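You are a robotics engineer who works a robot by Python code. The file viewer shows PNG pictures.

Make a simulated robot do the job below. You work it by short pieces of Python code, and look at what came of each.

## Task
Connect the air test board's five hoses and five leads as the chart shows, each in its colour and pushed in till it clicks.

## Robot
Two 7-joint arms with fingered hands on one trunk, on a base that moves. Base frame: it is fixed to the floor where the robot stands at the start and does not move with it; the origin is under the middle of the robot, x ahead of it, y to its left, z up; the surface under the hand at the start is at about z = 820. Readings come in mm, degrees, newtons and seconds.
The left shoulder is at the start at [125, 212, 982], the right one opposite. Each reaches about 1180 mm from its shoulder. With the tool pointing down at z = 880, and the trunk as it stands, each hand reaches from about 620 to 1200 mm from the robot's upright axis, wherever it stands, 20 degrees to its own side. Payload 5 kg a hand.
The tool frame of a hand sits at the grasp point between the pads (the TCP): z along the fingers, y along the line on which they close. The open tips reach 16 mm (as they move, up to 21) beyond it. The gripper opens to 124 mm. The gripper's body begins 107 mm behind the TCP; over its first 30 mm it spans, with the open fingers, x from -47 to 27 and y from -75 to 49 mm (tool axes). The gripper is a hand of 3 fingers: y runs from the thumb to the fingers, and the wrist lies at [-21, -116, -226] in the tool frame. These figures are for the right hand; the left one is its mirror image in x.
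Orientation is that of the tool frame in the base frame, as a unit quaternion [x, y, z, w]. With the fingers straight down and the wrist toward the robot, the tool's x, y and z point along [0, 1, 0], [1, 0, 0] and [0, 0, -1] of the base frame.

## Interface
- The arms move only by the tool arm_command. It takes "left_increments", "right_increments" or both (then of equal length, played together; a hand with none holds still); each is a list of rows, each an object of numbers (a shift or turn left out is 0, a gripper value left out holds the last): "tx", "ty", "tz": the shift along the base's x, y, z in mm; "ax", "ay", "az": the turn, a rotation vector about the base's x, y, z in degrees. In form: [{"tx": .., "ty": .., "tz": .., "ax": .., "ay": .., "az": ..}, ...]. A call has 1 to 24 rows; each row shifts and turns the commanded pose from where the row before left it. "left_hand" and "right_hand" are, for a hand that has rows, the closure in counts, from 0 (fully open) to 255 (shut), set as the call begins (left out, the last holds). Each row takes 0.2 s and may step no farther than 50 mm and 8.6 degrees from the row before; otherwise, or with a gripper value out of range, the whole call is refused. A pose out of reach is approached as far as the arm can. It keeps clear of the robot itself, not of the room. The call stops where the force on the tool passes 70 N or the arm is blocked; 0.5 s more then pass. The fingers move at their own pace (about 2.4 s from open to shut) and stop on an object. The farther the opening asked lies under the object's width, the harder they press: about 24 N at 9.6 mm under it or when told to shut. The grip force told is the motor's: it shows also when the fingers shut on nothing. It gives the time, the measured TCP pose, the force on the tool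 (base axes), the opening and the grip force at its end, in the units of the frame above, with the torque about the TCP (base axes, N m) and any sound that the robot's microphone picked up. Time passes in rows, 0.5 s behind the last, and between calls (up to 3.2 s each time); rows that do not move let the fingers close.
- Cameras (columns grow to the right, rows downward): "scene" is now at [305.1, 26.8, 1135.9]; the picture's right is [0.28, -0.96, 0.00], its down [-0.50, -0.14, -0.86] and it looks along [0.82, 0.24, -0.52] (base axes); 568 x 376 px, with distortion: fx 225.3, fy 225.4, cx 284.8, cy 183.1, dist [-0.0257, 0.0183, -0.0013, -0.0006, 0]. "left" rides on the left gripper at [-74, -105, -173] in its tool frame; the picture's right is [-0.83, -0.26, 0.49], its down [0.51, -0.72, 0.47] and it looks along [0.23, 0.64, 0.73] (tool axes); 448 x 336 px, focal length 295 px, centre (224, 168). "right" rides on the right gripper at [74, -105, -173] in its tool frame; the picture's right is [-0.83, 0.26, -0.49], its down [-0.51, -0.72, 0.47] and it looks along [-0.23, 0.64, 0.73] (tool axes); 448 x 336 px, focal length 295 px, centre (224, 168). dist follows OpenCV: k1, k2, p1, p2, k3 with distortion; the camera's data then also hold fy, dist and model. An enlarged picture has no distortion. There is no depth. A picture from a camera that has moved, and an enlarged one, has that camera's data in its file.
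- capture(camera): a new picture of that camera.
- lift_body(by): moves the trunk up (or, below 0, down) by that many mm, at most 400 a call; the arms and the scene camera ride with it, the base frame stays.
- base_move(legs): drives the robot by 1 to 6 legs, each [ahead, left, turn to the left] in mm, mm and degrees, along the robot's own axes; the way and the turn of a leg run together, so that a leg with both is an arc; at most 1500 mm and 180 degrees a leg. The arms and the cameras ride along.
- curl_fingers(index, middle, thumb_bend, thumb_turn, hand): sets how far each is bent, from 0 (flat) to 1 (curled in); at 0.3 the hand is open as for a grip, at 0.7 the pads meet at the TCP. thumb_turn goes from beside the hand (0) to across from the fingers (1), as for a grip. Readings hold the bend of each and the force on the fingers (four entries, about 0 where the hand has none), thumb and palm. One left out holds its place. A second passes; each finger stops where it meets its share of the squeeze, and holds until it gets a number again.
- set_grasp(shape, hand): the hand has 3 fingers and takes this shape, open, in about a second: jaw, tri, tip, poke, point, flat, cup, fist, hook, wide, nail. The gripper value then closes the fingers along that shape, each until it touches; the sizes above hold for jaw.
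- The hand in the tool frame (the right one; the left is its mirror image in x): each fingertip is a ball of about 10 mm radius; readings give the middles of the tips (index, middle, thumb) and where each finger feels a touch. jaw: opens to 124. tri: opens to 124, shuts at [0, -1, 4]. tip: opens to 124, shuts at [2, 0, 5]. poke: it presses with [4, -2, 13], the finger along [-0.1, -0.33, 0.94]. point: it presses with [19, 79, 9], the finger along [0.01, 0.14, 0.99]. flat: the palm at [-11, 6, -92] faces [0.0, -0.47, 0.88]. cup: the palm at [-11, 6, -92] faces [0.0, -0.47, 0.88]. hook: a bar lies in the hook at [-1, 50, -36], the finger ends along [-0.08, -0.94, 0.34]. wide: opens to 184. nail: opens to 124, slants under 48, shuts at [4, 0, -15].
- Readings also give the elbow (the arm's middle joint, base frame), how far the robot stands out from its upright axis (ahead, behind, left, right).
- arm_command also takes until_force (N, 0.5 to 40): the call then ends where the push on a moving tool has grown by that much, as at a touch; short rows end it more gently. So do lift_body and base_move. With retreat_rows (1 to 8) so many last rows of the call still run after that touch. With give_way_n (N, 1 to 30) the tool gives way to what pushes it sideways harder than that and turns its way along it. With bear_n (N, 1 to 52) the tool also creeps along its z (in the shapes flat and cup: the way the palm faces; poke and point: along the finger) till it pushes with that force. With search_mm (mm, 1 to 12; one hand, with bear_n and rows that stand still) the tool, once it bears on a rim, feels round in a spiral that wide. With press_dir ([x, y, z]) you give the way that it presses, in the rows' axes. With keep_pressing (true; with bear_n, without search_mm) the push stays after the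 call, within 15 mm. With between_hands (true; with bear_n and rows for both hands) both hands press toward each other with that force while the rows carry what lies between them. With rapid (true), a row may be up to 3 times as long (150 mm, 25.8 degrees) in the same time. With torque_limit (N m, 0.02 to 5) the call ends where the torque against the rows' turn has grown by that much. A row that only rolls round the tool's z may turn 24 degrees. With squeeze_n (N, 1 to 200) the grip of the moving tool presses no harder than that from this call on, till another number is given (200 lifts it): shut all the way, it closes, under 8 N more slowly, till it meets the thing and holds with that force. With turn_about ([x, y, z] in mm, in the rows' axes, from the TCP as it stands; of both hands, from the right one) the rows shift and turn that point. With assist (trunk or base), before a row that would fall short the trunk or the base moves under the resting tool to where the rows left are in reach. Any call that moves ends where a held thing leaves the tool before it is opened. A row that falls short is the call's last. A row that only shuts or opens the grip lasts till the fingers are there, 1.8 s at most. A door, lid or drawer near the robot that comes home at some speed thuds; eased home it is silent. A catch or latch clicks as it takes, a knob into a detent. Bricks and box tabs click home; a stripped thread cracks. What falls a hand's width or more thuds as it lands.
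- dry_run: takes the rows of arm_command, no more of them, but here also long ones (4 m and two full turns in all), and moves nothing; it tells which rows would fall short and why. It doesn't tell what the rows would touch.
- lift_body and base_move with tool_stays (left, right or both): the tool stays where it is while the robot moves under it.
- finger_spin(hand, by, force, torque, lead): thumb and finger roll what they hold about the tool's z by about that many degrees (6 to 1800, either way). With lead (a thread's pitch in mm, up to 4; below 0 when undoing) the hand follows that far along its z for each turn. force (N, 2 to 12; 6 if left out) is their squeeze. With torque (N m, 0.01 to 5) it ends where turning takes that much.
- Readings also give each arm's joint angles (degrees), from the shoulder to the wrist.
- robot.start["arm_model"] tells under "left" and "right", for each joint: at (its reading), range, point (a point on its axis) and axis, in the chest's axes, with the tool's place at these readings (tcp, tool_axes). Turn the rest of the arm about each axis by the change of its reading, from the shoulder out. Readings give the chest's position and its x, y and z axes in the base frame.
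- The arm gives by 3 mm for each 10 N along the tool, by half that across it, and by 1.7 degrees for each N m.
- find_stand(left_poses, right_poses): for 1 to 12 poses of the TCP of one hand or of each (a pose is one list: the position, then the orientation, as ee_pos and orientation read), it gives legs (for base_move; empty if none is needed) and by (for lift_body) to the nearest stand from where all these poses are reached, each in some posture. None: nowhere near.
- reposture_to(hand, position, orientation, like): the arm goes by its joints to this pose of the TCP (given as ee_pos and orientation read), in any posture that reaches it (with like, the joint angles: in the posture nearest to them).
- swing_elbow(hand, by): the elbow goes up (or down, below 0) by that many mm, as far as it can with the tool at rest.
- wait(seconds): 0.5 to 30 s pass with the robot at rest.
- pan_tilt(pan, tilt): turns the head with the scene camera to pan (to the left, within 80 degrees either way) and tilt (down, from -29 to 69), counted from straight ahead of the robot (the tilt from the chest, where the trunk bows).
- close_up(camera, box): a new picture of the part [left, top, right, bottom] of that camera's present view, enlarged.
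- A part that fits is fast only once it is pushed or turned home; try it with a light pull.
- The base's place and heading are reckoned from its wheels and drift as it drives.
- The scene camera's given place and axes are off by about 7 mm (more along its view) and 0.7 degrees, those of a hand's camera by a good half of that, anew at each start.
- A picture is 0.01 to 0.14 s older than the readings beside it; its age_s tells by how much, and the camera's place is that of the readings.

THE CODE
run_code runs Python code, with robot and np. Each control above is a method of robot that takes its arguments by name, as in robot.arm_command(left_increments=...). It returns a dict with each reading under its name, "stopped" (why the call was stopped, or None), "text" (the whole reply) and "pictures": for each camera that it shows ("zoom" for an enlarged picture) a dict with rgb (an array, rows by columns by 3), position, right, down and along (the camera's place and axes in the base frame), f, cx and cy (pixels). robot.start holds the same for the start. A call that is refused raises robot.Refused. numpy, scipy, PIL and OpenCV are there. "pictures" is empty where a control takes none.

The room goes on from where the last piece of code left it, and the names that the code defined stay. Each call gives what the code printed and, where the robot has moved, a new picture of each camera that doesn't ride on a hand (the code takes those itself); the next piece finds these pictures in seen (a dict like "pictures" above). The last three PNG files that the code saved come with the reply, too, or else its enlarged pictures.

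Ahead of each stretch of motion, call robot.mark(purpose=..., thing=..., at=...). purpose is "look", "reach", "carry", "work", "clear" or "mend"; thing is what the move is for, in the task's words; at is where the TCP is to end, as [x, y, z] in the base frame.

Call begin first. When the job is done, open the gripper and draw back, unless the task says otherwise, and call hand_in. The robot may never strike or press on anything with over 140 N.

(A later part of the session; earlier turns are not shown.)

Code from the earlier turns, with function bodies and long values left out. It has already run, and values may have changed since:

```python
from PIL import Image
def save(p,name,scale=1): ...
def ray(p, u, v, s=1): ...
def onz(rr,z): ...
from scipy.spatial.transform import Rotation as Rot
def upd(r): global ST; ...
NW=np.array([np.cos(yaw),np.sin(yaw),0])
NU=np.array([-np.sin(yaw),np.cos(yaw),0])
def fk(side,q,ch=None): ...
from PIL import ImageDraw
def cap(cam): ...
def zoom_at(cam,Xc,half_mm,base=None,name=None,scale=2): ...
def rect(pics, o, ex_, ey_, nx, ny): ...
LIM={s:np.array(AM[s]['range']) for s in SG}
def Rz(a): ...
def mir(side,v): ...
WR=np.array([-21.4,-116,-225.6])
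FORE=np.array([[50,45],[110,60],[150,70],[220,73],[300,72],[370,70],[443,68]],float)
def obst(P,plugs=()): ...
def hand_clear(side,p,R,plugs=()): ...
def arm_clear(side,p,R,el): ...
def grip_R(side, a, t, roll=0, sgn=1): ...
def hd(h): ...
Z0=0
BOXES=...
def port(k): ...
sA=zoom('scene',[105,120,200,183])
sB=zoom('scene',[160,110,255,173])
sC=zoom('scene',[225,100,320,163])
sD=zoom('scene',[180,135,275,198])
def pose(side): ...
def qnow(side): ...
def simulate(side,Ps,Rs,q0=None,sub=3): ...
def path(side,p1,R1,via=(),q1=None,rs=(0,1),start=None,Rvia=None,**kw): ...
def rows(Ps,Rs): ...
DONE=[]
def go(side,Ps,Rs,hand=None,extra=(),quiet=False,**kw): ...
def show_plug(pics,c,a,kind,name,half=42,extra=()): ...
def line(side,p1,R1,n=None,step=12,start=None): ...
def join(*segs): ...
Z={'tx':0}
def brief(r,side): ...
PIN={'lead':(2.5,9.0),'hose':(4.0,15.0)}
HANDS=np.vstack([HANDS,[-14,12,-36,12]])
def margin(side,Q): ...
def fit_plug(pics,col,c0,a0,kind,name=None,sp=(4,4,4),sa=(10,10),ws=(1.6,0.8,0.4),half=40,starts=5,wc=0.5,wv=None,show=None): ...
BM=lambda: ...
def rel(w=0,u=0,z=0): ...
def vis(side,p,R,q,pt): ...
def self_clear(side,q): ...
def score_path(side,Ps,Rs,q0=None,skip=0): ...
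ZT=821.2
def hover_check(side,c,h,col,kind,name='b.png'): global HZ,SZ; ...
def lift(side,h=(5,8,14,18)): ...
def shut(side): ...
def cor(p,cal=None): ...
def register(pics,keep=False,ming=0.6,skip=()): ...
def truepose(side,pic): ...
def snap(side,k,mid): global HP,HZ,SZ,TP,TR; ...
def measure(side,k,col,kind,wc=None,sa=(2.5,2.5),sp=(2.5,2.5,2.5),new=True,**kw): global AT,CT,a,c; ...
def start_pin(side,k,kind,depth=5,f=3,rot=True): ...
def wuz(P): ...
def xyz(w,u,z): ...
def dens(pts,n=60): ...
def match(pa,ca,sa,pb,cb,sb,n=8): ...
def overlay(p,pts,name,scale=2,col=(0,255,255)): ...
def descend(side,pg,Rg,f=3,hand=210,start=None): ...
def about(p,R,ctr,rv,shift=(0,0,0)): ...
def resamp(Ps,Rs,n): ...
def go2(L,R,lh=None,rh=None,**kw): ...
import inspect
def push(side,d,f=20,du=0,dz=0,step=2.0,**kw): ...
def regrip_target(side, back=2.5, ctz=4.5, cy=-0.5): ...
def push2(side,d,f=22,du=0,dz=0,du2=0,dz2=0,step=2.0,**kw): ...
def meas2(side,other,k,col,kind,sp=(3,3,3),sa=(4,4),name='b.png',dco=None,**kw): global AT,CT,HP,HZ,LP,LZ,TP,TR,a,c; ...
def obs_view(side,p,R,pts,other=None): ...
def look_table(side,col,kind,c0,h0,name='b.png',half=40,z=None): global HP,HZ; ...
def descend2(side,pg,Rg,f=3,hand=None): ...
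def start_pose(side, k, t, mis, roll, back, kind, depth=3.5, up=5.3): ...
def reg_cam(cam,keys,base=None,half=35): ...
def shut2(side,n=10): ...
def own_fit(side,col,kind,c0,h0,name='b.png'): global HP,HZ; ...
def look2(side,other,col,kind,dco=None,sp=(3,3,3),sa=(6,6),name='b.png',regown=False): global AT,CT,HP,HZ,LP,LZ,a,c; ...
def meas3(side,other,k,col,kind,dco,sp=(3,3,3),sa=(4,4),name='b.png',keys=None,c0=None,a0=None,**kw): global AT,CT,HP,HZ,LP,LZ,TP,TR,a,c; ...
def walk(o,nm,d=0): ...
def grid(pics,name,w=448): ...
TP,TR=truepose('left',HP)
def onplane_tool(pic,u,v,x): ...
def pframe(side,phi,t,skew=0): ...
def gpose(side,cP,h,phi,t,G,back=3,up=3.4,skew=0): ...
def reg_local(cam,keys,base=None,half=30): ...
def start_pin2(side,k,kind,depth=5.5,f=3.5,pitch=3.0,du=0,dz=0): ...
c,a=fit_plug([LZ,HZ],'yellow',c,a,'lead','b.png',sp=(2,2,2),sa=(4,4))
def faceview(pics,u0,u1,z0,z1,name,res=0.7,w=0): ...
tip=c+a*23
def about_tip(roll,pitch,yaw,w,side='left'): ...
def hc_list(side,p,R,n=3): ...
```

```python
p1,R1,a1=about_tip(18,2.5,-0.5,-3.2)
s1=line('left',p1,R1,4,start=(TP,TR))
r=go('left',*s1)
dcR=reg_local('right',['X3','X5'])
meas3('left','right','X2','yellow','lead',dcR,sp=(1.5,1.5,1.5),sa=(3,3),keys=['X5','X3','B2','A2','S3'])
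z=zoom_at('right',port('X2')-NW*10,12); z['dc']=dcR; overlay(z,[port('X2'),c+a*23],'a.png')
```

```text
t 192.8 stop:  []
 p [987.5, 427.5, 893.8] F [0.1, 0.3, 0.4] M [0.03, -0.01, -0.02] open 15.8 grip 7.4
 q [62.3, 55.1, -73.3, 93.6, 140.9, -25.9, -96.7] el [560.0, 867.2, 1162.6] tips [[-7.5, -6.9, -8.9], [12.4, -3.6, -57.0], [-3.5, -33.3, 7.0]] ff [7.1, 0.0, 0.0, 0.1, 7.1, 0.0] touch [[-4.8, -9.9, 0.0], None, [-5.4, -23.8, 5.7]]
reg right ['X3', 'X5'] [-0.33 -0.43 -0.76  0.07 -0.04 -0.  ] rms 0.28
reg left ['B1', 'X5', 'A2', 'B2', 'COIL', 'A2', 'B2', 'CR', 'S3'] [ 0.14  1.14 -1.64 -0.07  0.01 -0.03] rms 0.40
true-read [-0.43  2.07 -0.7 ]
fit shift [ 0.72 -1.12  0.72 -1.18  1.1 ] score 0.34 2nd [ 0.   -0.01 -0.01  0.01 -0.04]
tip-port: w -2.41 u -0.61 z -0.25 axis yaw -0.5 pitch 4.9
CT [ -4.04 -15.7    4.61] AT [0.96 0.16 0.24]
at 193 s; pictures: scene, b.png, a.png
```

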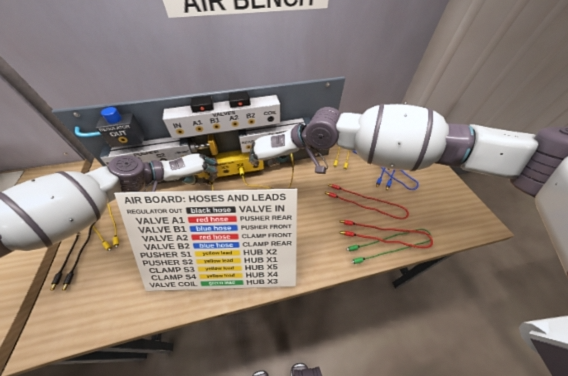

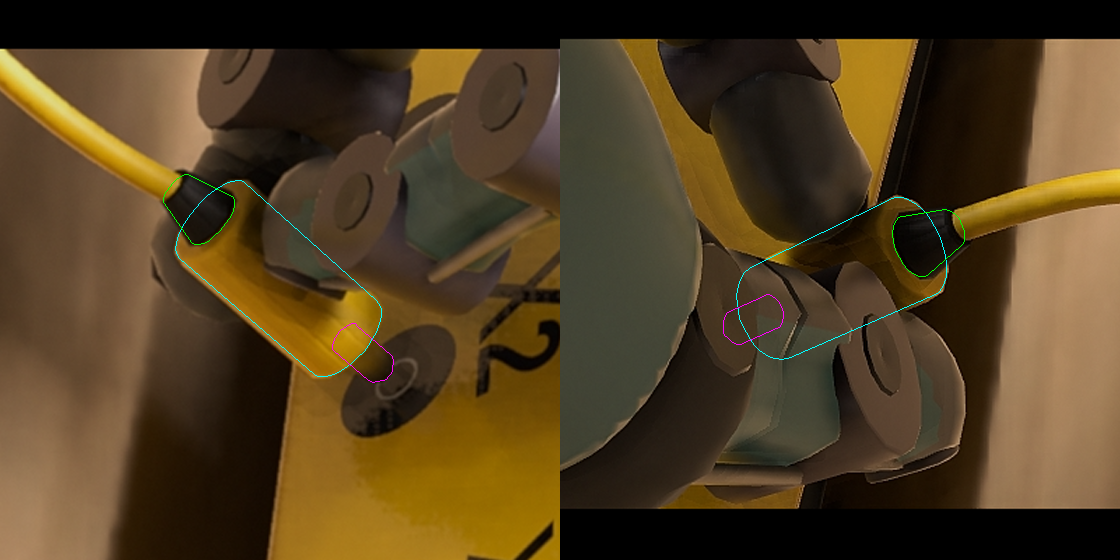

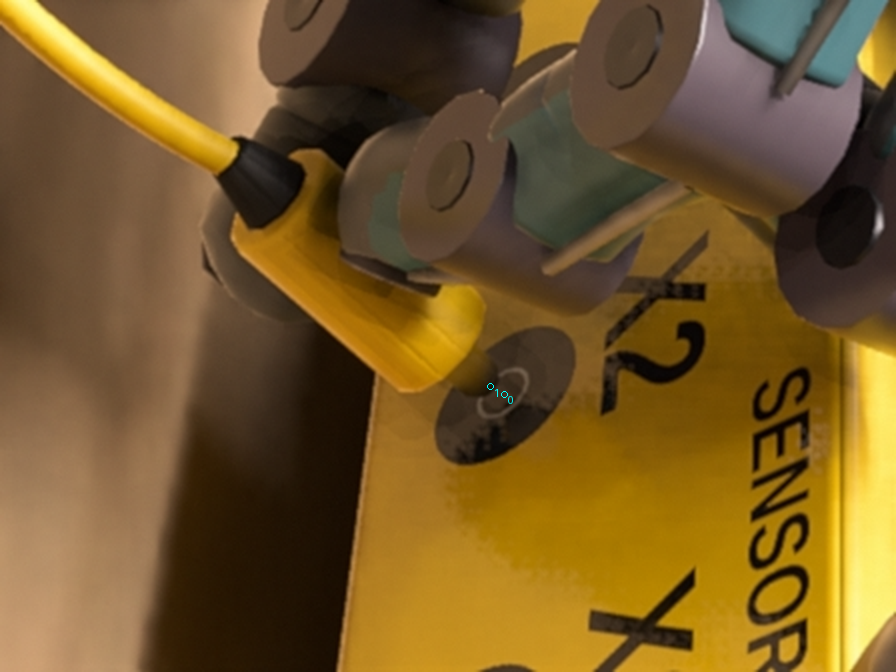

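```python
f_=fk('left',qnow('left')); print(arm_clear('left',*pose('left'),f_[2][3][None]))
r=push2('left',8,f=4.5,du=0.6,dz=0.3,step=1.4); print(r['left_touch'])
dcR=reg_local('right',['X3','X5'])
meas3('left','right','X2','yellow','lead',dcR,sp=(1.5,1.5,1.5),sa=(3,3))
z=zoom_at('right',port('X2')-NW*10,12); z['dc']=dcR; overlay(z,[port('X2'),c+a*23],'a.png')
```

```text
[35.]
stop stopped in row 7 (left hand): the force on the tool changed  [] F(wuz) [-1.45 -0.47 -0.2 ] M [0.0, -0.02, 0.01] open 15.3 grip 6.5 p [993.6, 430.5, 893.2] tips [-7.8, -8.1, -9.1] [-3.5, -33.3, 7.0] ff [6.7, 0.0, 0.1, 0.0, 6.8, 0.0]
[[-4.8, -11.7, -1.4], None, [-6.4, -24.8, 5.4]]
reg right ['X3', 'X5'] [-0.21 -0.34 -0.74  0.07 -0.04 -0.01] rms 0.27
reg left ['B1', 'B1', 'A2', 'A2', 'B2', 'A2', 'B2', 'COIL', 'B2', 'COIL', 'CR', 'S3', 'CR', 'S3', 'S3', 'X5'] [-0.26  0.34 -1.84 -0.01 -0.03  0.04] rms 0.33
true-read [-0.66  1.74  0.47]
fit shift [-0.96 -1.54 -1.18 -1.35  3.61] score 0.37 2nd [-0.07 -0.24 -0.17 -1.23 -1.04]
tip-port: w 2.65 u -0.57 z 0.51 axis yaw -1.9 pitch 8.6
CT [ -5.51 -15.14   6.1 ] AT [0.96 0.21 0.19]
at 195 s; pictures: scene, b.png, a.png
```

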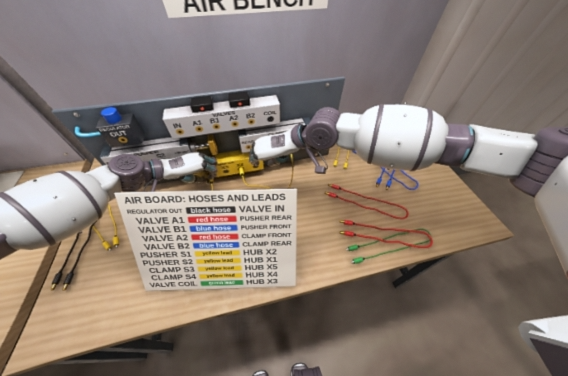

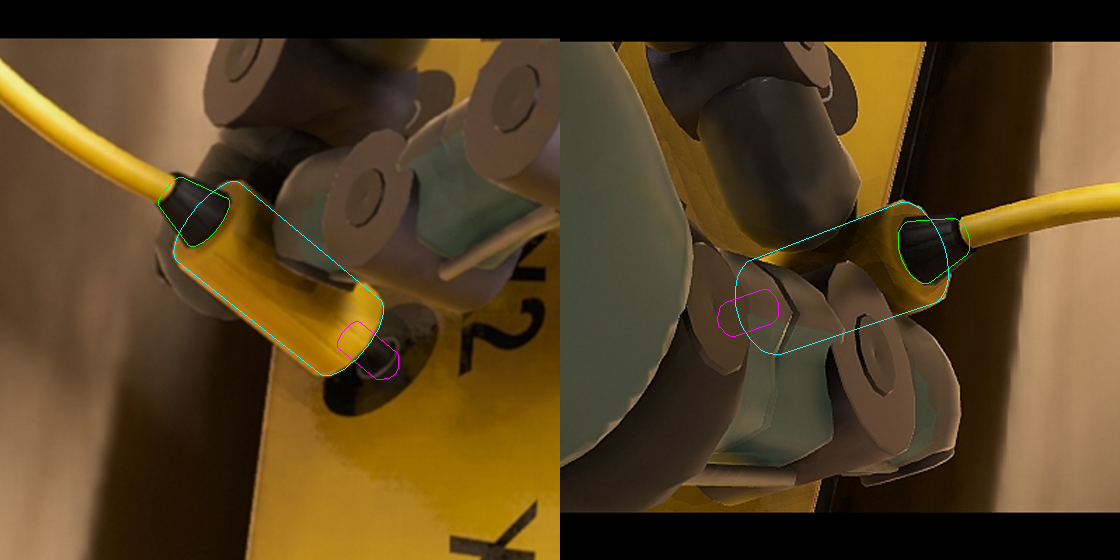

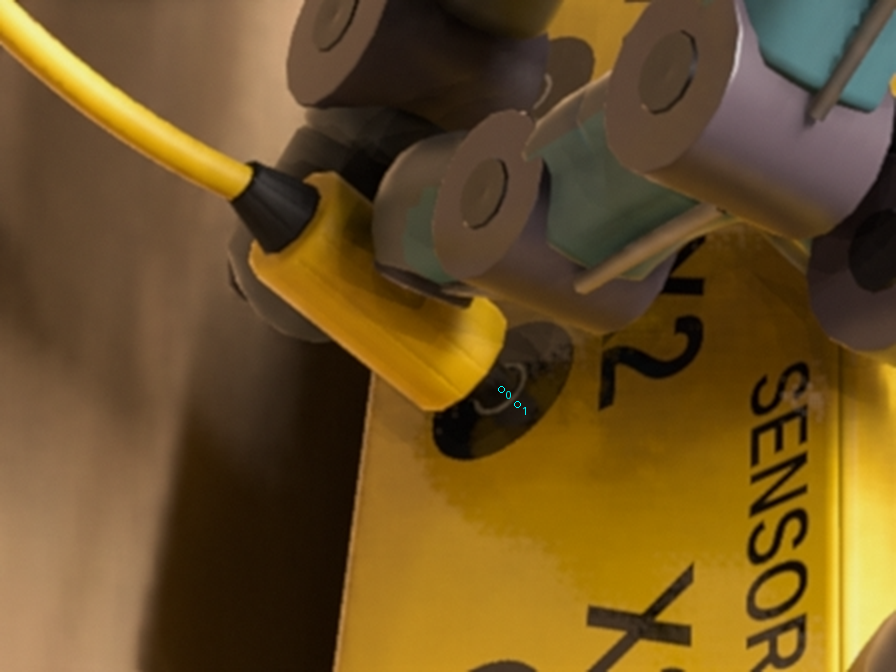

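```python
n=3; rws=[rel(0,-0.3,1.3),rel(0.3,-0.3,1.3)]+[rel(1.1,0,0) for _ in range(n)]
r=upd(robot.arm_command(left_increments=rws,until_force=5)); brief(r,'left'); print(np.array(r['left_force'])@BM())
dcR=reg_local('right',['X3','X5'])
meas3('left','right','X2','yellow','lead',dcR,sp=(1.5,1.5,1.5),sa=(3,3))
```

```text
t 196.6 stop: stopped in row 5 (left hand): the force on the tool changed by as much as was asked; the commanded pose now lies on the row's line, as far along as the tool got []
 p [994.3, 429.7, 893.4] F [-2.6, 2.3, -1.8] M [0.01, 0.06, 0.06] open 15.4 grip 6.2
 q [61.0, 54.4, -70.9, 92.5, 138.6, -27.2, -94.9] el [555.8, 859.1, 1157.9] tips [[-8.4, -8.8, -11.5], [12.4, -3.6, -57.0], [-5.2, -34.8, 7.1]] ff [5.1, 0.0, 0.1, 0.1, 6.8, 0.1] touch [[-10.6, -13.1, -1.1], None, [-6.5, -24.9, 6.0]]
[-2.38  2.53 -1.8 ]
reg right ['X3', 'X5'] [-0.23 -0.31 -0.81  0.06 -0.04 -0.01] rms 0.29
reg left ['B1', 'B1', 'A2', 'A2', 'B2', 'A2', 'B2', 'COIL', 'B2', 'COIL', 'CR', 'S3', 'CR', 'S3', 'S3', 'X5'] [ 1.53 -0.22 -0.74 -0.01 -0.03 -0.03] rms 0.34
true-read [-1.46  0.07 -0.73]
fit shift [ 1.07  2.07  1.44 -0.14 -0.52] score 0.38 2nd [-0.03  0.03 -0.02  0.   -0.19]
tip-port: w 3.24 u -1.05 z 0.83 axis yaw -2.0 pitch 7.9
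CT [ -3.8  -15.96   4.12] AT [0.96 0.21 0.2 ]
at 197 s; pictures: scene, b.png
```

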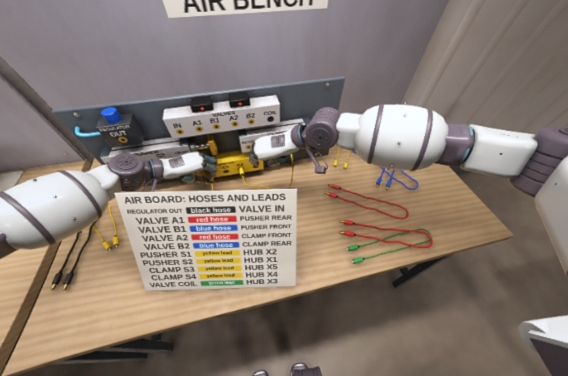

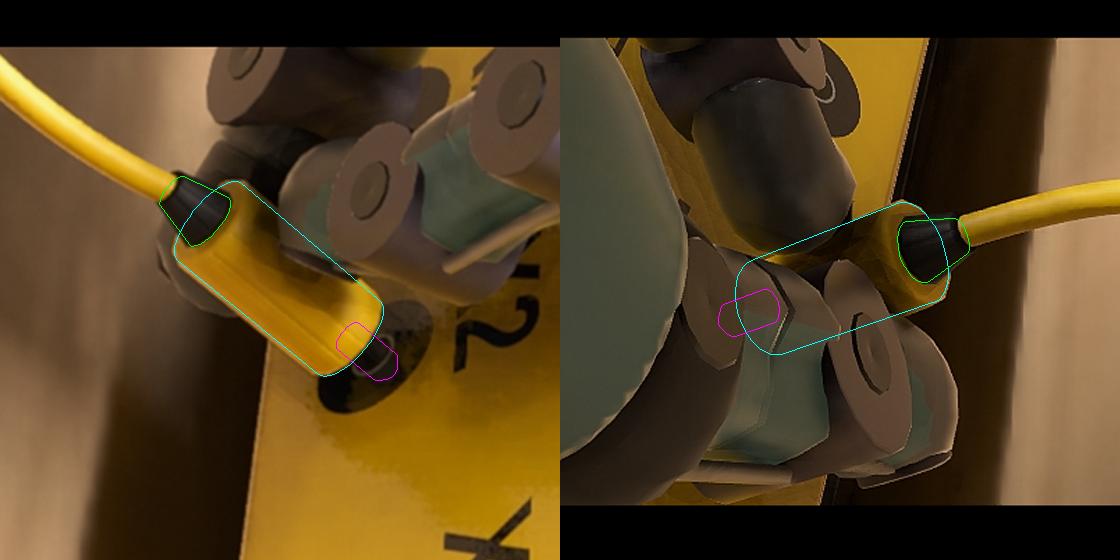

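```python
def push_pose(side,k,t,roll,kind,depth=None,back=2.5,yaw=0,cc=None):
    R=Rz(np.radians(yaw))@grip_R(side,NW,t,roll,-1); depth=PIN[kind][1] if depth is None else depth
    g=(port(k)+NW*(depth-PIN[kind][1]-14-back)) if cc is None else cc
    return g-R@mir(side,[1.8,-0.5,4.3]),R
print(pose('left')[1].round(2), grip_R('left',NW,20,30,-1).round(2))
for t in (24,28,32):
    for roll in (20,30):
        p1,R1=push_pose('left','X2',t,roll,'lead',depth=12); sc=score_path('left',*line('left',p1,R1,4))
        f_=fk('left',np.array(sc['q'],float))
        print(t,roll,hc_list('left',p1,R1),hand_clear('left',p1,R1,DONE)['chart'],arm_clear('left',p1,R1,f_[2][3][None]).round(),sc['mend'],sc['q'])
```

```text
[[ 0.92  0.19  0.35]
 [ 0.33 -0.84 -0.43]
 [ 0.21  0.51 -0.83]] [[ 0.92  0.08  0.38]
 [ 0.26 -0.86 -0.44]
 [ 0.3   0.5  -0.81]]
24 20 [(13, 2.9), (17, 9.1), (11, 15.5)] (59, 16) [26.] 40 [69, 56, -81, 97, 124, -23, -90]
24 30 [(13, 4.2), (17, 9.0), (11, 15.5)] (78, 16) [44.] 25 [56, 55, -66, 93, 139, -28, -106]
28 20 [(13, 5.7), (17, 12.6), (11, 17.8)] (46, 16) [22.] 41 [69, 57, -82, 99, 123, -18, -91]
28 30 [(13, 6.8), (17, 12.5), (11, 17.8)] (66, 16) [38.] 25 [53, 55, -64, 95, 139, -24, -109]
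32 20 [(13, 8.6), (17, 16.1), (11, 20.1)] (36, 16) [19.] 42 [68, 58, -82, 100, 122, -13, -93]
32 30 [(13, 9.5), (17, 16.1), (11, 20.1)] (55, 16) [32.] 26 [50, 55, -61, 97, 138, -21, -112]
at 197 s; pictures: none, as the robot has not moved
```

```python
robot.mark(purpose='work',thing='yellow lead: firmer grip on the plug in HUB X2',at=list((c-a*3).round()))
r=upd(robot.arm_command(left_increments=[rel(-0.8,0.8,-0.6)])); print(np.array(r['left_force'])@BM())
r=upd(robot.curl_fingers(hand='left',thumb_bend=0.45)); brief(r,'left')
z=zoom_at('right',port('X2')-NW*15,30); save(z,'a.png')
```

```text
[-0.81  2.18 -2.1 ]
t 198.6 stop:  []
 p [994.0, 429.4, 893.6] F [0.1, -0.1, -0.2] M [0.03, -0.02, -0.01] open 32.9 grip 0.1
 q [60.9, 54.4, -70.8, 92.6, 138.6, -27.2, -95.0] el [555.8, 859.1, 1157.9] tips [[-7.4, -7.8, -11.1], [12.4, -3.6, -57.0], [-4.7, -53.9, 4.1]] ff [0.0, 0.0, 0.0, 0.0, 0.0, 0.0] touch None
at 199 s; pictures: scene, a.png
```

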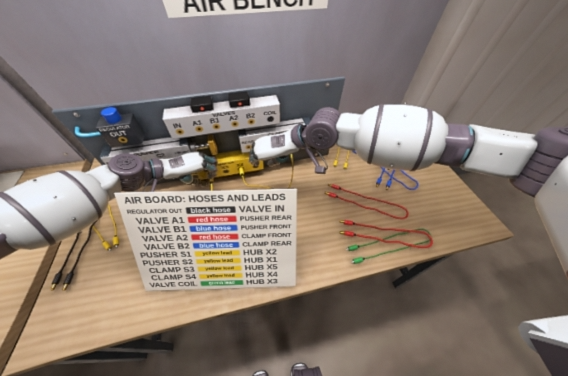

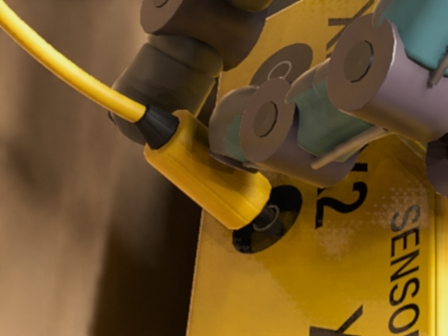

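```python
dcR=reg_local('right',['X3','X5'])
meas3('left','right','X2','yellow','lead',dcR,sp=(1.5,1.5,1.5),sa=(3,3))
g=c-a*2.5
pf,Rf=push_pose('left','X2',28,28,'lead',cc=g)
# step 1: rotate about barrel and back the index off
dR=Rf@TR.T; p1=g+dR@(TP-g)+Rf@np.array([-2,3,-7.]); print('barrel in tool after step 1',Rf.T@(g-p1))
r=go('left',*line('left',p1,Rf,2,start=(TP,TR)))
s=line('left',pf,Rf,4,start=(p1,Rf))
rws=[Z]*4+rows(*s)
r=upd(robot.arm_command(left_increments=rws,left_hand=182,squeeze_n=200)); brief(r,'left'); print(r['left_shape'])
CT=np.array([0.5,-0.5,5.5]); AT=Rf.T@a
dcR=reg_local('right',['X3','X5'])
meas3('left','right','X2','yellow','lead',dcR,sp=(2,2,2),sa=(3,3),c0=c,a0=a)
```

```text
reg right ['X3', 'X5'] [-0.57 -1.79  0.47  0.12 -0.04  0.02] rms 0.11
reg left ['B1', 'B1', 'A2', 'A2', 'B2', 'A2', 'B2', 'COIL', 'B2', 'COIL', 'CR', 'S3', 'CR', 'S3', 'S3', 'X5'] [ 1.56 -0.27 -0.75 -0.01 -0.03 -0.03] rms 0.36
true-read [-1.5   0.06 -0.73]
fit shift [ 0.16  1.32 -0.62 -0.11 -0.49] score 0.51 2nd [-0.01 -0.02  0.01 -0.01  0.03]
tip-port: w 3.20 u -0.06 z 0.28 axis yaw -2.1 pitch 7.5
CT [ -3.33 -17.35   4.1 ] AT [0.95 0.21 0.21]
barrel in tool after step 1 [ -3.71 -20.87  10.57]
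t 199.5 stop:  []
 p [985.7, 427.9, 900.5] F [-0.2, -0.3, 0.6] M [0.01, 0.0, 0.01] open 30.8 grip 0.1
 q [57.4, 56.2, -68.3, 98.3, 133.3, -20.9, -102.3] el [538.2, 871.0, 1148.6] tips [[-7.4, -7.8, -11.1], [12.4, -3.6, -57.0], [-5.6, -51.4, 4.2]] ff [0.1, 0.0, 0.0, 0.0, 0.0, 0.0] touch None
t 201.9 stop:  []
 p [984.8, 442.2, 886.6] F [-0.3, 0.0, 0.0] M [0.02, 0.06, -0.05] open 34.8 grip 0.0
 q [54.2, 56.0, -65.1, 96.3, 134.7, -23.1, -105.6] el [527.4, 870.0, 1138.1] tips [[-1.6, 27.0, 4.9], [12.4, -3.6, -57.0], [-0.1, -28.5, 4.5]] ff [0.0, 0.0, 0.1, 0.0, 0.0, 0.0] touch None
tip
reg right ['X3', 'X5'] [-0.57 -1.88  0.54  0.13 -0.04  0.02] rms 0.13
reg left ['B1', 'A2', 'A2', 'B2', 'A2', 'B2', 'COIL', 'B2', 'COIL', 'CR', 'S3', 'CR', 'S3', 'S3', 'X5'] [ 0.57  0.06  0.47 -0.06  0.03  0.03] rms 0.18
true-read [ 0.11 -0.31 -0.77]
fit shift [-0.47 -1.64 -0.44  3.9   0.41] score 0.39 2nd [ 0.    0.02  0.02  0.08 -0.02]
tip-port: w 2.72 u -0.12 z -0.06 axis yaw 1.8 pitch 7.9
CT [-1.39 -0.67  7.17] AT [0.94 0.04 0.34]
at 202 s; pictures: scene, b.png
```

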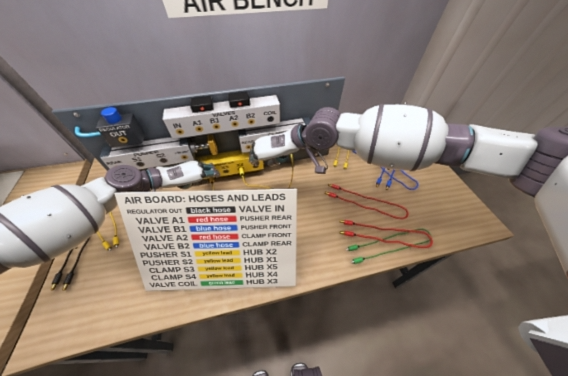

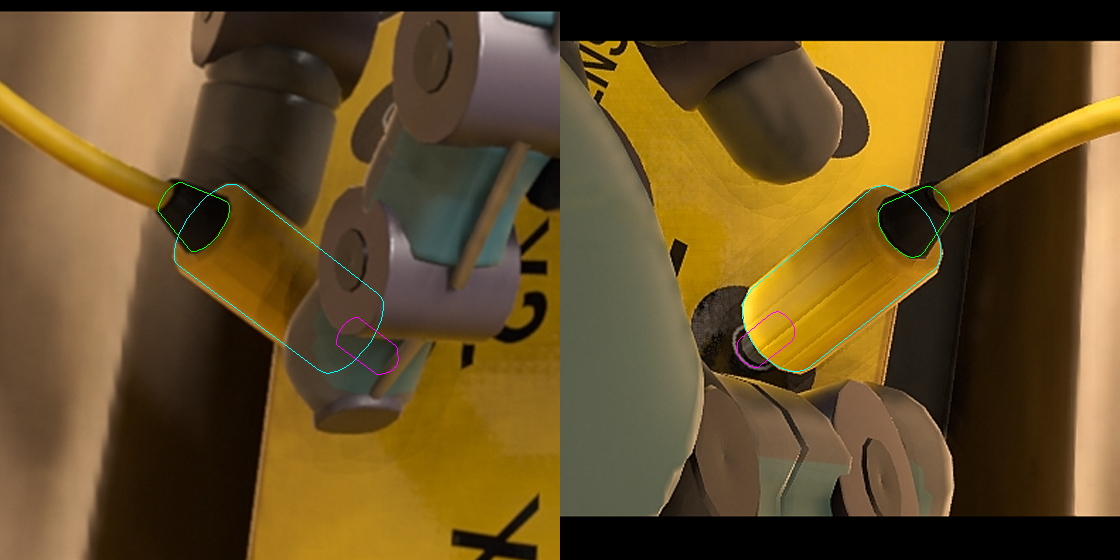

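```python
def centre_close(side,back=2.5,pre=203):
    g=c-a*back; d=g-(TP+TR@mir(side,[1.6,-0.5,4.4])); print(' shift',d@BM())
    r=upd(robot.arm_command(**{side+'_increments':[dict(tx=d[0]/2,ty=d[1]/2,tz=d[2]/2)]*2,side+'_hand':pre}))
    r=upd(robot.arm_command(**{side+'_increments':[Z],side+'_hand':255},squeeze_n=200)); brief(r,side); return r
r=centre_close('left')
CT=mir('left',[1.6,-0.5,4.4])+AT*2.5
dcR=reg_local('right',['X3','X5'])
meas3('left','right','X2','yellow','lead',dcR,sp=(2,2,2),sa=(3,3))
print('F',np.array(r['left_force'])@BM(),'pinch',(TP+TR@np.mean(np.array(r['left_fingertips'])[[0,2]],0)-port('X2'))@BM())
```

```text
shift [-0.99 -1.03 -2.5 ]
t 203.7 stop:  []
 p [984.6, 442.5, 882.8] F [0.6, 2.1, 0.7] M [-0.03, -0.01, 0.05] open 17.2 grip 23.5
 q [54.7, 56.0, -65.9, 96.3, 135.7, -22.7, -106.5] el [528.7, 870.7, 1139.3] tips [[-5.0, 13.3, 3.7], [12.2, -3.9, -65.5], [0.5, -15.3, 2.7]] ff [16.6, 0.0, 0.0, 0.1, 18.8, 0.0] touch [[-3.7, 6.9, 4.4], None, [-0.8, -8.4, 1.9]]
reg right ['X3', 'X5'] [-0.59 -1.84  0.48  0.13 -0.04  0.02] rms 0.11
reg left ['X1', 'B1', 'A2', 'A2', 'B2', 'A2', 'B2', 'COIL', 'B2', 'COIL', 'CR', 'S3', 'CR', 'S3', 'S3', 'X1', 'X5'] [ 1.18 -0.06 -0.93 -0.03  0.08 -0.04] rms 0.23
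true-read [-1.29  0.46 -1.16]
fit shift [ 0.12 -0.62  2.06 -5.24  1.01] score 0.35 2nd [-0.13  0.87  0.42  3.06  0.5 ]
tip-port: w 1.99 u -0.60 z 0.66 axis yaw -3.4 pitch 8.8
CT [1.33 1.12 3.85] AT [0.92 0.13 0.37]
F [0.79 2.04 0.7 ] pinch [-24.16   2.11  -4.83]
at 204 s; pictures: scene, b.png
```

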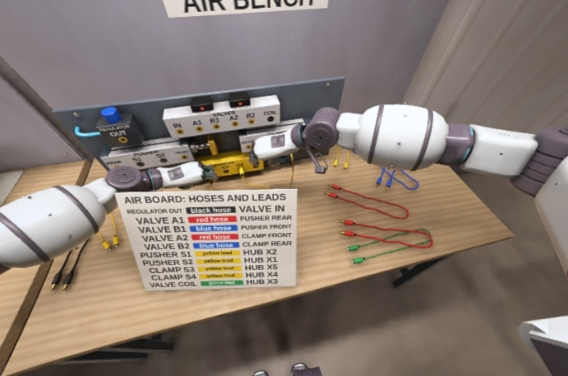

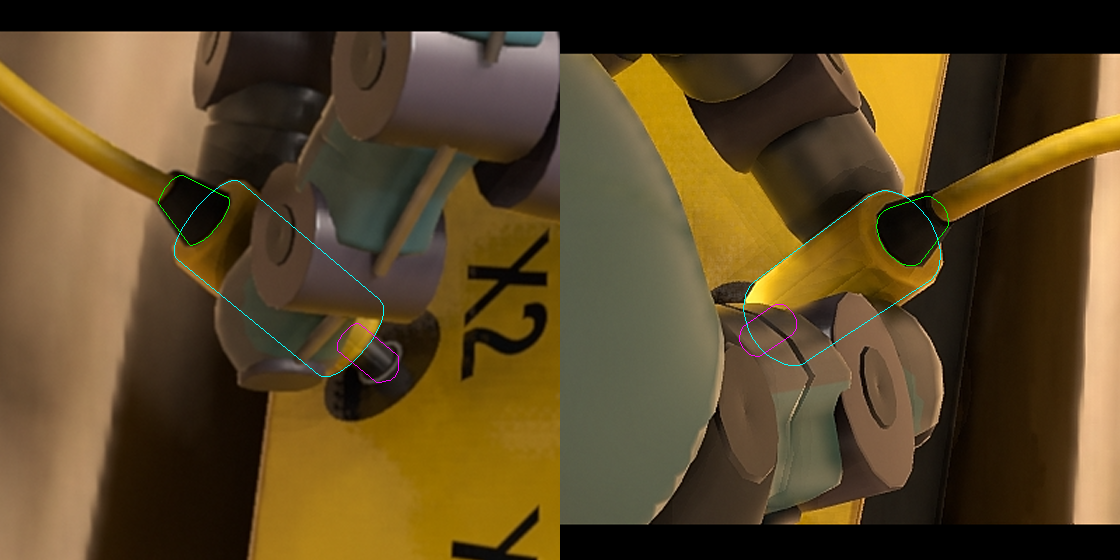

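```python
tip=c+a*23
dR=Rz(np.radians(3))@Rot.from_rotvec(NU*np.radians(2.5)).as_matrix(); print('a->',np.degrees((dR@a)@BM())[1:])
p1=tip+dR@(TP-tip)+np.array([0,0,2.8])+NW*0.8; R1=dR@TR
print(hc_list('left',p1+NW*9,R1))
robot.mark(purpose='work',thing='yellow lead: push home in HUB X2',at=list((p1+NW*8).round()))
s=join(line('left',p1,R1,2,start=(TP,TR)),line('left',p1+NW*9,R1,5,start=(p1,R1)))
r=go('left',*s,until_force=14); print(np.array(r['left_force'])@BM())
dcR=reg_local('right',['X3','X5'])
meas3('left','right','X2','yellow','lead',dcR,sp=(2,2,2),sa=(4,4))
print('pinch',(TP+TR@np.mean(np.array(r['left_fingertips'])[[0,2]],0)-port('X2'))@BM())
```

```text
a-> [-0.4   6.31]
[(13, 3.3), (17, 11.2), (12, 18.4)]
t 205.6 stop:  []
 p [989.3, 440.1, 887.0] F [-11.3, -0.4, -1.0] M [-0.01, 0.08, -0.02] open 17.0 grip 23.5
 q [57.8, 56.3, -69.4, 96.8, 133.8, -20.2, -100.1] el [538.3, 869.5, 1152.4] tips [[-3.5, 12.5, 5.1], [12.0, -2.9, -70.4], [-2.2, -15.7, 2.0]] ff [18.5, 0.0, 0.0, 0.1, 20.9, 0.0] touch [[-2.6, 7.0, 4.0], None, [-3.0, -8.8, 2.6]]
[-11.29   0.63  -1.  ]
reg right ['X3', 'X5'] [-0.56 -1.64  0.42  0.13 -0.07 -0.01] rms 0.16
reg left ['X1', 'X3', 'B1', 'A2', 'A2', 'B2', 'A2', 'B2', 'COIL', 'B2', 'COIL', 'CR', 'S3', 'CR', 'S3', 'X1', 'X3', 'X5'] [ 0.64  0.62 -1.36 -0.01  0.04  0.06] rms 0.46
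true-read [-0.9   1.24 -0.67]
fit shift [-2.42 -1.34 -0.58  3.81 -6.78] score 0.30 2nd [-0.03 -0.15  0.15 -0.74  0.77]
tip-port: w 4.82 u -1.42 z 0.61 axis yaw 2.7 pitch -0.6
CT [-1.43  1.73  3.97] AT [0.9  0.01 0.44]
pinch [-19.8    0.24  -0.91]
at 206 s; pictures: scene, b.png
```

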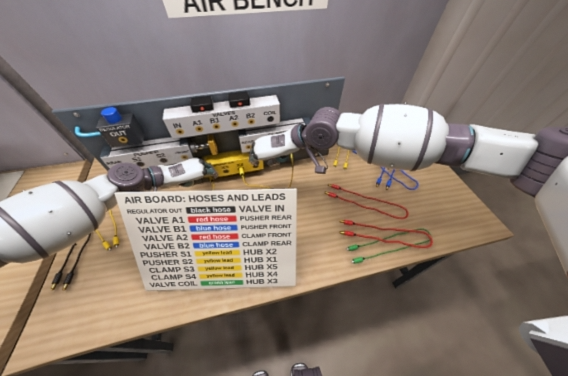

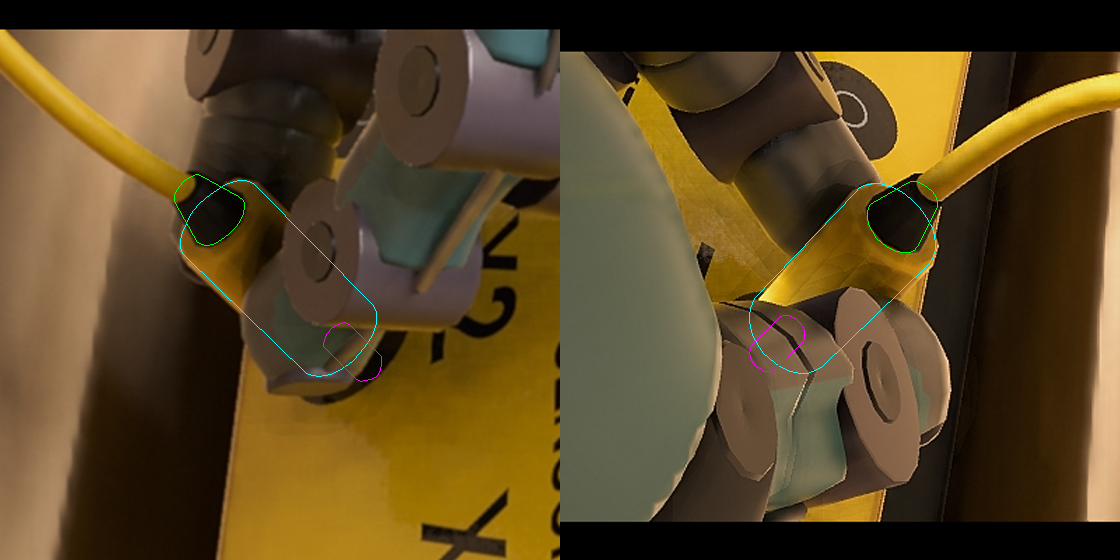

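```python
r=push2('left',11,f=17,du=0.7,du2=0.6); print(r['left_touch'])
dcR=reg_local('right',['X3','X5'])
meas3('left','right','X2','yellow','lead',dcR,sp=(3,2,2),sa=(4,4))
```

```text
stop None ['heard: snap'] F(wuz) [-21.3    2.04  -0.9 ] M [0.03, 0.07, -0.07] open 17.1 grip 24.3 p [996.2, 441.6, 887.2] tips [-3.1, 11.9, 2.8] [-4.0, -16.0, 2.5] ff [19.8, 0.1, 0.0, 0.0, 23.4, 0.1]
[[-2.9, 5.9, 4.0], None, [-4.5, -8.4, 4.1]]
reg right ['X3', 'X5'] [-0.51 -1.1   0.11  0.1  -0.05  0.01] rms 0.06
reg left ['B1', 'X1', 'X3', 'B1', 'A2', 'A2', 'B2', 'A2', 'B2', 'COIL', 'B2', 'COIL', 'CR', 'S3', 'CR', 'S3', 'S3', 'X1', 'X3', 'X5'] [ 1.33  0.76 -1.38 -0.01  0.01 -0.09] rms 0.50
true-read [-1.17  1.21 -1.33]
fit shift [-2.28  1.06 -0.07 -1.61  1.67] score 0.33 2nd [-0.02 -0.54 -0.26 -2.28 -1.04]
tip-port: w 9.24 u -0.26 z 0.75 axis yaw 1.0 pitch 1.0
CT [-3.28  0.73  2.58] AT [0.9  0.05 0.43]
at 207 s; pictures: scene, b.png
```

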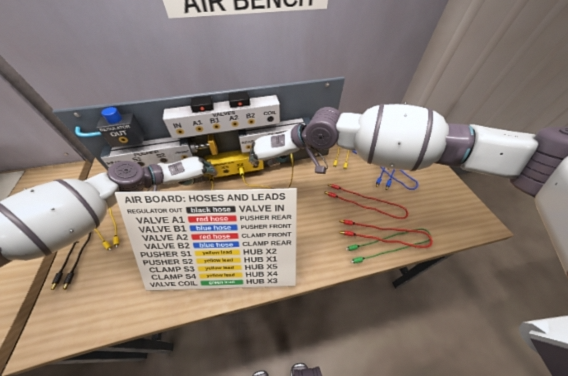

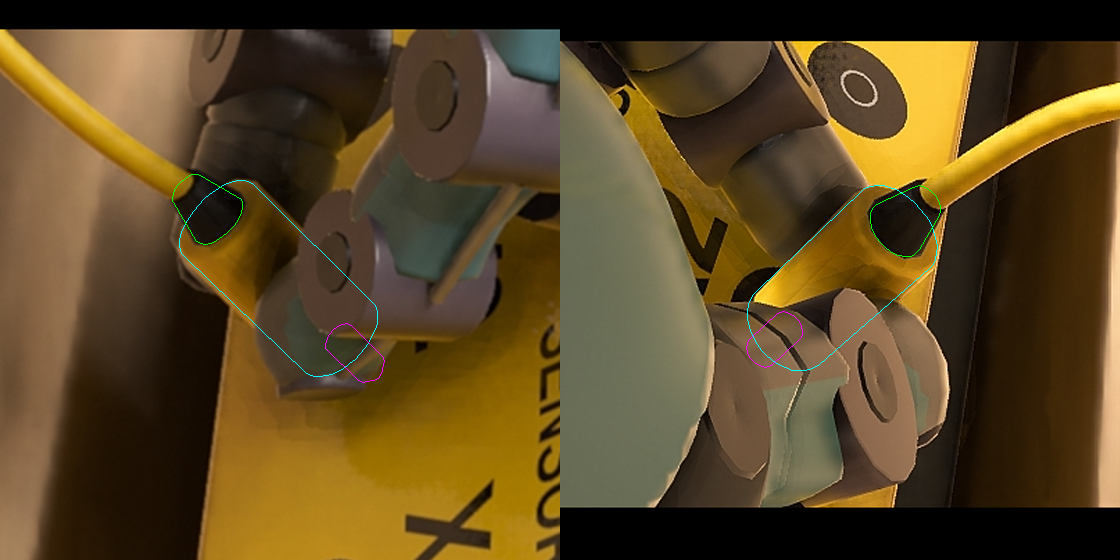

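```python
robot.mark(purpose='work',thing='yellow lead: light pull at HUB X2',at=list((pose('left')[0]-NW*6).round()))
r=push('left',-14.5,f=28,step=2.9,du=-0.8)
DONE.append('X2')
dcR=reg_local('right',['X3','X5','PF']); LP=cap('right'); LP['dc']=dcR
c0=onz(ray(cor(LP),177,47),828.2); print(c0)
LZ=zoom_at('right',c0,45,LP); LZ['dc']=dcR
c,a=fit_plug([LZ],'yellow',c0,hd(10),'lead','b.png',sp=(5,5,0.2),sa=(15,0.3)); cP=np.array([c[0],c[1],ZT+7]); hP=np.degrees(np.arctan2(a[1],a[0])); print(cP,hP)
save(LP,'a.png')
```

```text
stop None [] F(wuz) [ 3.03  0.23 -0.7 ] M [-0.02, -0.01, 0.0] open 16.9 grip 23.8 p [992.5, 442.7, 886.5] tips [-3.3, 13.2, 3.7] [-3.4, -15.9, 2.8] ff [17.9, 0.0, 0.1, 0.1, 18.4, 0.0]
reg right ['X3', 'X5', 'PF'] [-0.79  0.07 -1.24  0.02 -0.04  0.11] rms 0.42
[921.24 733.36 828.2 ]
fit shift [ 2.45 -1.4   0.07 15.42  0.05] score 0.15 2nd [-0.02 -0.1   0.    0.07  0.04]
[923.89 732.4  828.2 ] 25.422003128293394
at 209 s; pictures: scene, b.png, a.png
```

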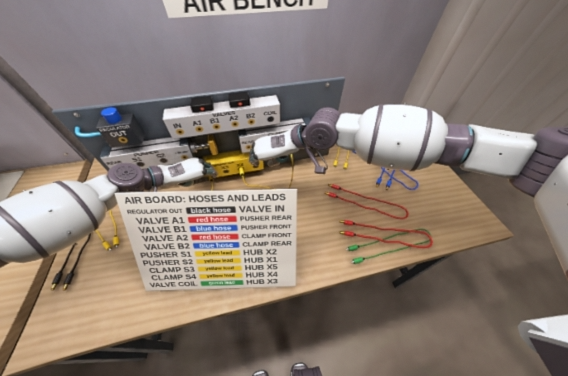

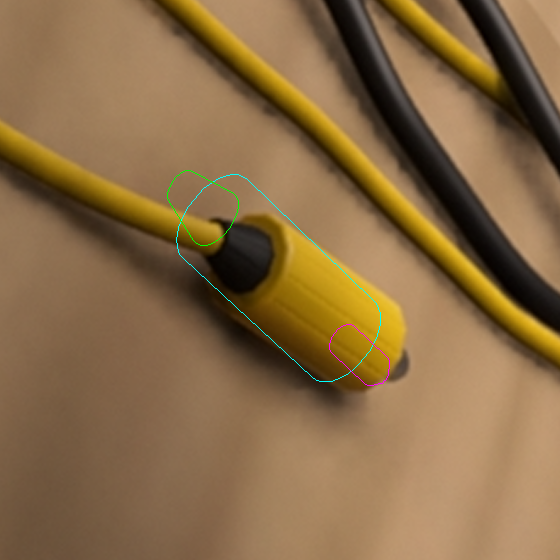

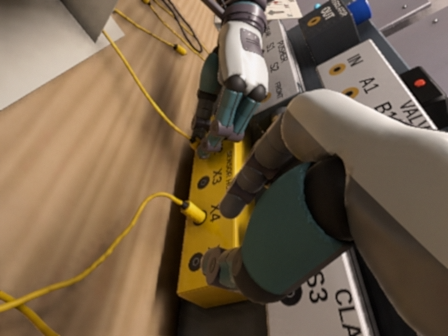

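```python
import io,contextlib
def wide_fit(pics,col,c0,h0,kind,name='b.png',dh=(-25,0,25),dp=6,z=None):
    best_=None
    for d in dh:
        for s_ in (-dp,0,dp):
            buf=io.StringIO()
            with contextlib.redirect_stdout(buf):
                cc,aa=fit_plug(pics,col,np.array([c0[0],c0[1],z or ZT+7])+hd(h0+d)*s_,hd(h0+d),kind,None,sp=(5,5,0.15),sa=(12,0.3),starts=2)
            sc=float(buf.getvalue().split('score')[1].split()[0])
            if best_ is None or sc>best_[0]: best_=(sc,cc,aa)
    sc,cc,aa=best_; show_plug(pics,cc,aa,kind,name); h=np.degrees(np.arctan2(aa[1],aa[0])); print('plug',cc,'heading %.1f score %.2f'%(h,sc))
    return np.array([cc[0],cc[1],ZT+7]),h
cP,hP=wide_fit([LZ],'yellow',onz(ray(cor(LP),179,49),828.2),35,'lead')
```

```text
plug [929.21 735.71 828.24] heading 40.1 score 0.48
at 209 s; pictures: b.png
```

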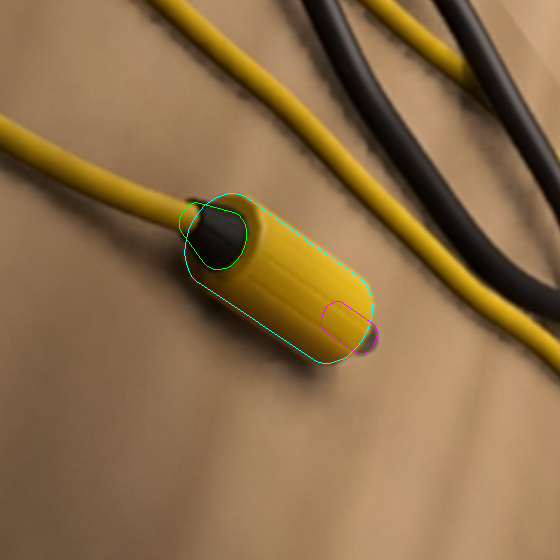

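```python
G0=np.array([-6.3,-24.5,-0.5]); PHI=19; TT=22
pg,Rg,ct,at=gpose('left',cP,hP,PHI,TT,G0,back=4,up=3.5)
p,R=pose('left'); p1=p+NW*1.2; p2=p1-R[:,2]*42-NW*6
s0=join((np.array([p,p1,p1]),np.array([R]*3)),line('left',p2,R,3,start=(p1,R)))
sc0=score_path('left',*s0); print(sc0)
for via in ([p2+[-20,80,30],pg+[0,-30,90]],[p2+[-25,120,10],pg+[0,-20,70]]):
  for rs in ((0,1),(0.3,1)):
    s=path('left',pg+[0,0,22],Rg,via=via,start=(p2,R),vmax=35,rs=rs); s2=join(s,line('left',pg,Rg,2,start=(s[0][-1],Rg)))
    print(score_path('left',*s2,q0=np.array(sc0['q'],float)))
print(hand_clear('left',pg,Rg,DONE))
```

```text
{'n': 5, 'err': 0.0, 'mend': 29, 'mmin': 29, 'cl': 3, 'clend': 27, 'self': 60, 'dq': 2, 'tot': 9, 'q': [59, 62, -71, 103, 135, -18, -99]}
{'n': 12, 'err': 0.1, 'mend': 24, 'mmin': 21, 'cl': 0, 'clend': 28, 'self': 62, 'dq': 27, 'tot': 179, 'q': [100, 63, -123, 100, 52, -37, 7]}
{'n': 14, 'err': 0.0, 'mend': 44, 'mmin': 21, 'cl': 2, 'clend': 28, 'self': 56, 'dq': 21, 'tot': 178, 'q': [80, 66, -96, 100, 51, -45, -2]}
{'n': 13, 'err': 0.0, 'mend': 33, 'mmin': 31, 'cl': 3, 'clend': 28, 'self': 61, 'dq': 18, 'tot': 166, 'q': [94, 65, -114, 100, 52, -39, 4]}
{'n': 15, 'err': 0.0, 'mend': 44, 'mmin': 18, 'cl': 5, 'clend': 28, 'self': 55, 'dq': 21, 'tot': 193, 'q': [78, 66, -93, 100, 51, -45, -3]}
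{'table': (7, 12), 'board': (28, 3), 'chart': (60, 14), 'plugs': (188, 8)}
at 209 s; pictures: none, as the robot has not moved
```

```python
def trace(side,Ps,Rs,q0=None,full=False):
    Q=simulate(side,Ps,Rs,q0); Q=np.array(Q[0] if isinstance(Q,tuple) else Q); off=len(Ps)-len(Q); worst={}
    for i,q in enumerate(Q):
        P,R=Ps[i+off],Rs[i+off]; el=fk(side,q)[2][3]; hc=hand_clear(side,P,R,DONE)
        w=P+R@mir(side,WR); F=w+np.outer(FORE[:,0]/443,el-w); ob=obst(F)
        d={k:(v[0],v[1]) for k,v in hc.items()}
        for k,v in ob.items(): d['arm-'+k]=(int((v-FORE[:,1]).min()),int((v-FORE[:,1]).argmin()))
        d['margin']=(int(np.min(margin(side,q[None]))),int(np.minimum(q-LIM[side][:,0],LIM[side][:,1]-q).argmin())+1); d['self']=(int(self_clear(side,q)),0)
        if full: print(i+off,wuz(P).round(),q.round(),d)
        for k,v in d.items():
            if k not in worst or v[0]<worst[k][0]: worst[k]=(v[0],v[1],'r%d'%(i+off))
    dq=np.abs(np.diff(Q,axis=0)).max() if len(Q)>1 else 0
    print('n',len(Ps)-1,{k:v for k,v in worst.items() if v[0]<60},'dq %d'%dq,'q',Q[-1].round()); return Q
q1=np.array(sc0['q'],float)
s=path('left',pg+[0,0,22],Rg,via=[p2+[-25,120,10],pg+[0,-20,70]],start=(p2,R),vmax=35); Q=trace('left',*s,q1,full=True)
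```

```text
0 [-39. 372. 920.] [ 59.  62. -71. 103. 135. -18. -99.] {'table': (95, 11), 'board': (36, 17), 'chart': (27, 16), 'plugs': (57, 11), 'arm-table': (201, 0), 'arm-board': (121, 0), 'arm-chart': (34, 0), 'margin': (29, 5), 'self': (60, 0)}
1 [-40. 384. 921.] [ 62.  63. -74. 104. 133. -17. -95.] {'table': (97, 11), 'board': (33, 13), 'chart': (23, 14), 'plugs': (62, 12), 'arm-table': (209, 0), 'arm-board': (125, 0), 'arm-chart': (39, 0), 'margin': (30, 5), 'self': (61, 0)}
2 [-42. 413. 922.] [ 69.  66. -82. 106. 127. -14. -87.] {'table': (101, 11), 'board': (27, 13), 'chart': (11, 14), 'plugs': (66, 12), 'arm-table': (225, 0), 'arm-board': (134, 0), 'arm-chart': (52, 0), 'margin': (36, 5), 'self': (62, 0)}
3 [-44. 445. 921.] [ 78.  69. -93. 107. 119. -12. -75.] {'table': (103, 11), 'board': (25, 13), 'chart': (13, 14), 'plugs': (77, 12), 'arm-table': (241, 0), 'arm-board': (142, 0), 'arm-chart': (67, 0), 'margin': (37, 4), 'self': (63, 0)}
4 [-44. 477. 918.] [  88.   70. -104.  107.  106.  -11.  -59.] {'table': (104, 11), 'board': (23, 13), 'chart': (24, 14), 'plugs': (93, 12), 'arm-table': (254, 0), 'arm-board': (149, 0), 'arm-chart': (82, 0), 'margin': (36, 4), 'self': (64, 0)}
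5 [-44. 508. 913.] [  96.   71. -112.  108.   91.  -12.  -41.] {'table': (103, 11), 'board': (19, 13), 'chart': (37, 14), 'plugs': (113, 12), 'arm-table': (264, 0), 'arm-board': (154, 0), 'arm-chart': (96, 0), 'margin': (34, 3), 'self': (65, 0)}
6 [-42. 539. 907.] [  97.   71. -113.  107.   78.  -16.  -28.] {'table': (99, 11), 'board': (16, 13), 'chart': (48, 14), 'plugs': (136, 12), 'arm-table': (269, 0), 'arm-board': (156, 0), 'arm-chart': (106, 0), 'margin': (33, 3), 'self': (64, 0)}
7 [-40. 570. 897.] [  97.   72. -112.  107.   70.  -22.  -19.] {'table': (93, 12), 'board': (12, 7), 'chart': (56, 14), 'plugs': (156, 8), 'arm-table': (271, 0), 'arm-board': (156, 0), 'arm-chart': (112, 0), 'margin': (34, 3), 'self': (63, 0)}
8 [-38. 598. 884.] [  96.   71. -112.  105.   64.  -28.  -12.] {'table': (76, 12), 'board': (3, 7), 'chart': (60, 14), 'plugs': (169, 8), 'arm-table': (268, 0), 'arm-board': (149, 0), 'arm-chart': (112, 0), 'margin': (35, 3), 'self': (62, 0)}
9 [-36. 620. 870.] [  96.   69. -112.  104.   59.  -34.   -5.] {'table': (57, 12), 'board': (9, 7), 'chart': (59, 14), 'plugs': (180, 8), 'arm-table': (262, 0), 'arm-board': (138, 0), 'arm-chart': (106, 0), 'margin': (35, 3), 'self': (62, 0)}
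10 [-34. 633. 855.] [  95.   67. -112.  102.   55.  -39.   -0.] {'table': (38, 12), 'board': (10, 5), 'chart': (55, 14), 'plugs': (186, 8), 'arm-table': (252, 0), 'arm-board': (123, 0), 'arm-chart': (96, 0), 'margin': (34, 3), 'self': (63, 0)}
11 [-34. 637. 848.] [  95.   66. -112.  101.   54.  -42.    2.] {'table': (29, 12), 'board': (13, 5), 'chart': (54, 14), 'plugs': (188, 8), 'arm-table': (247, 0), 'arm-board': (116, 0), 'arm-chart': (90, 0), 'margin': (34, 3), 'self': (63, 0)}
n 11 {'table': (29, 12, 'r11'), 'board': (3, 7, 'r8'), 'chart': (11, 14, 'r2'), 'plugs': (57, 11, 'r0'), 'arm-chart': (34, 0, 'r0'), 'margin': (29, 5, 'r0')} dq 17 q [  95.   66. -112.  101.   54.  -42.    2.]
at 209 s; pictures: none, as the robot has not moved
```

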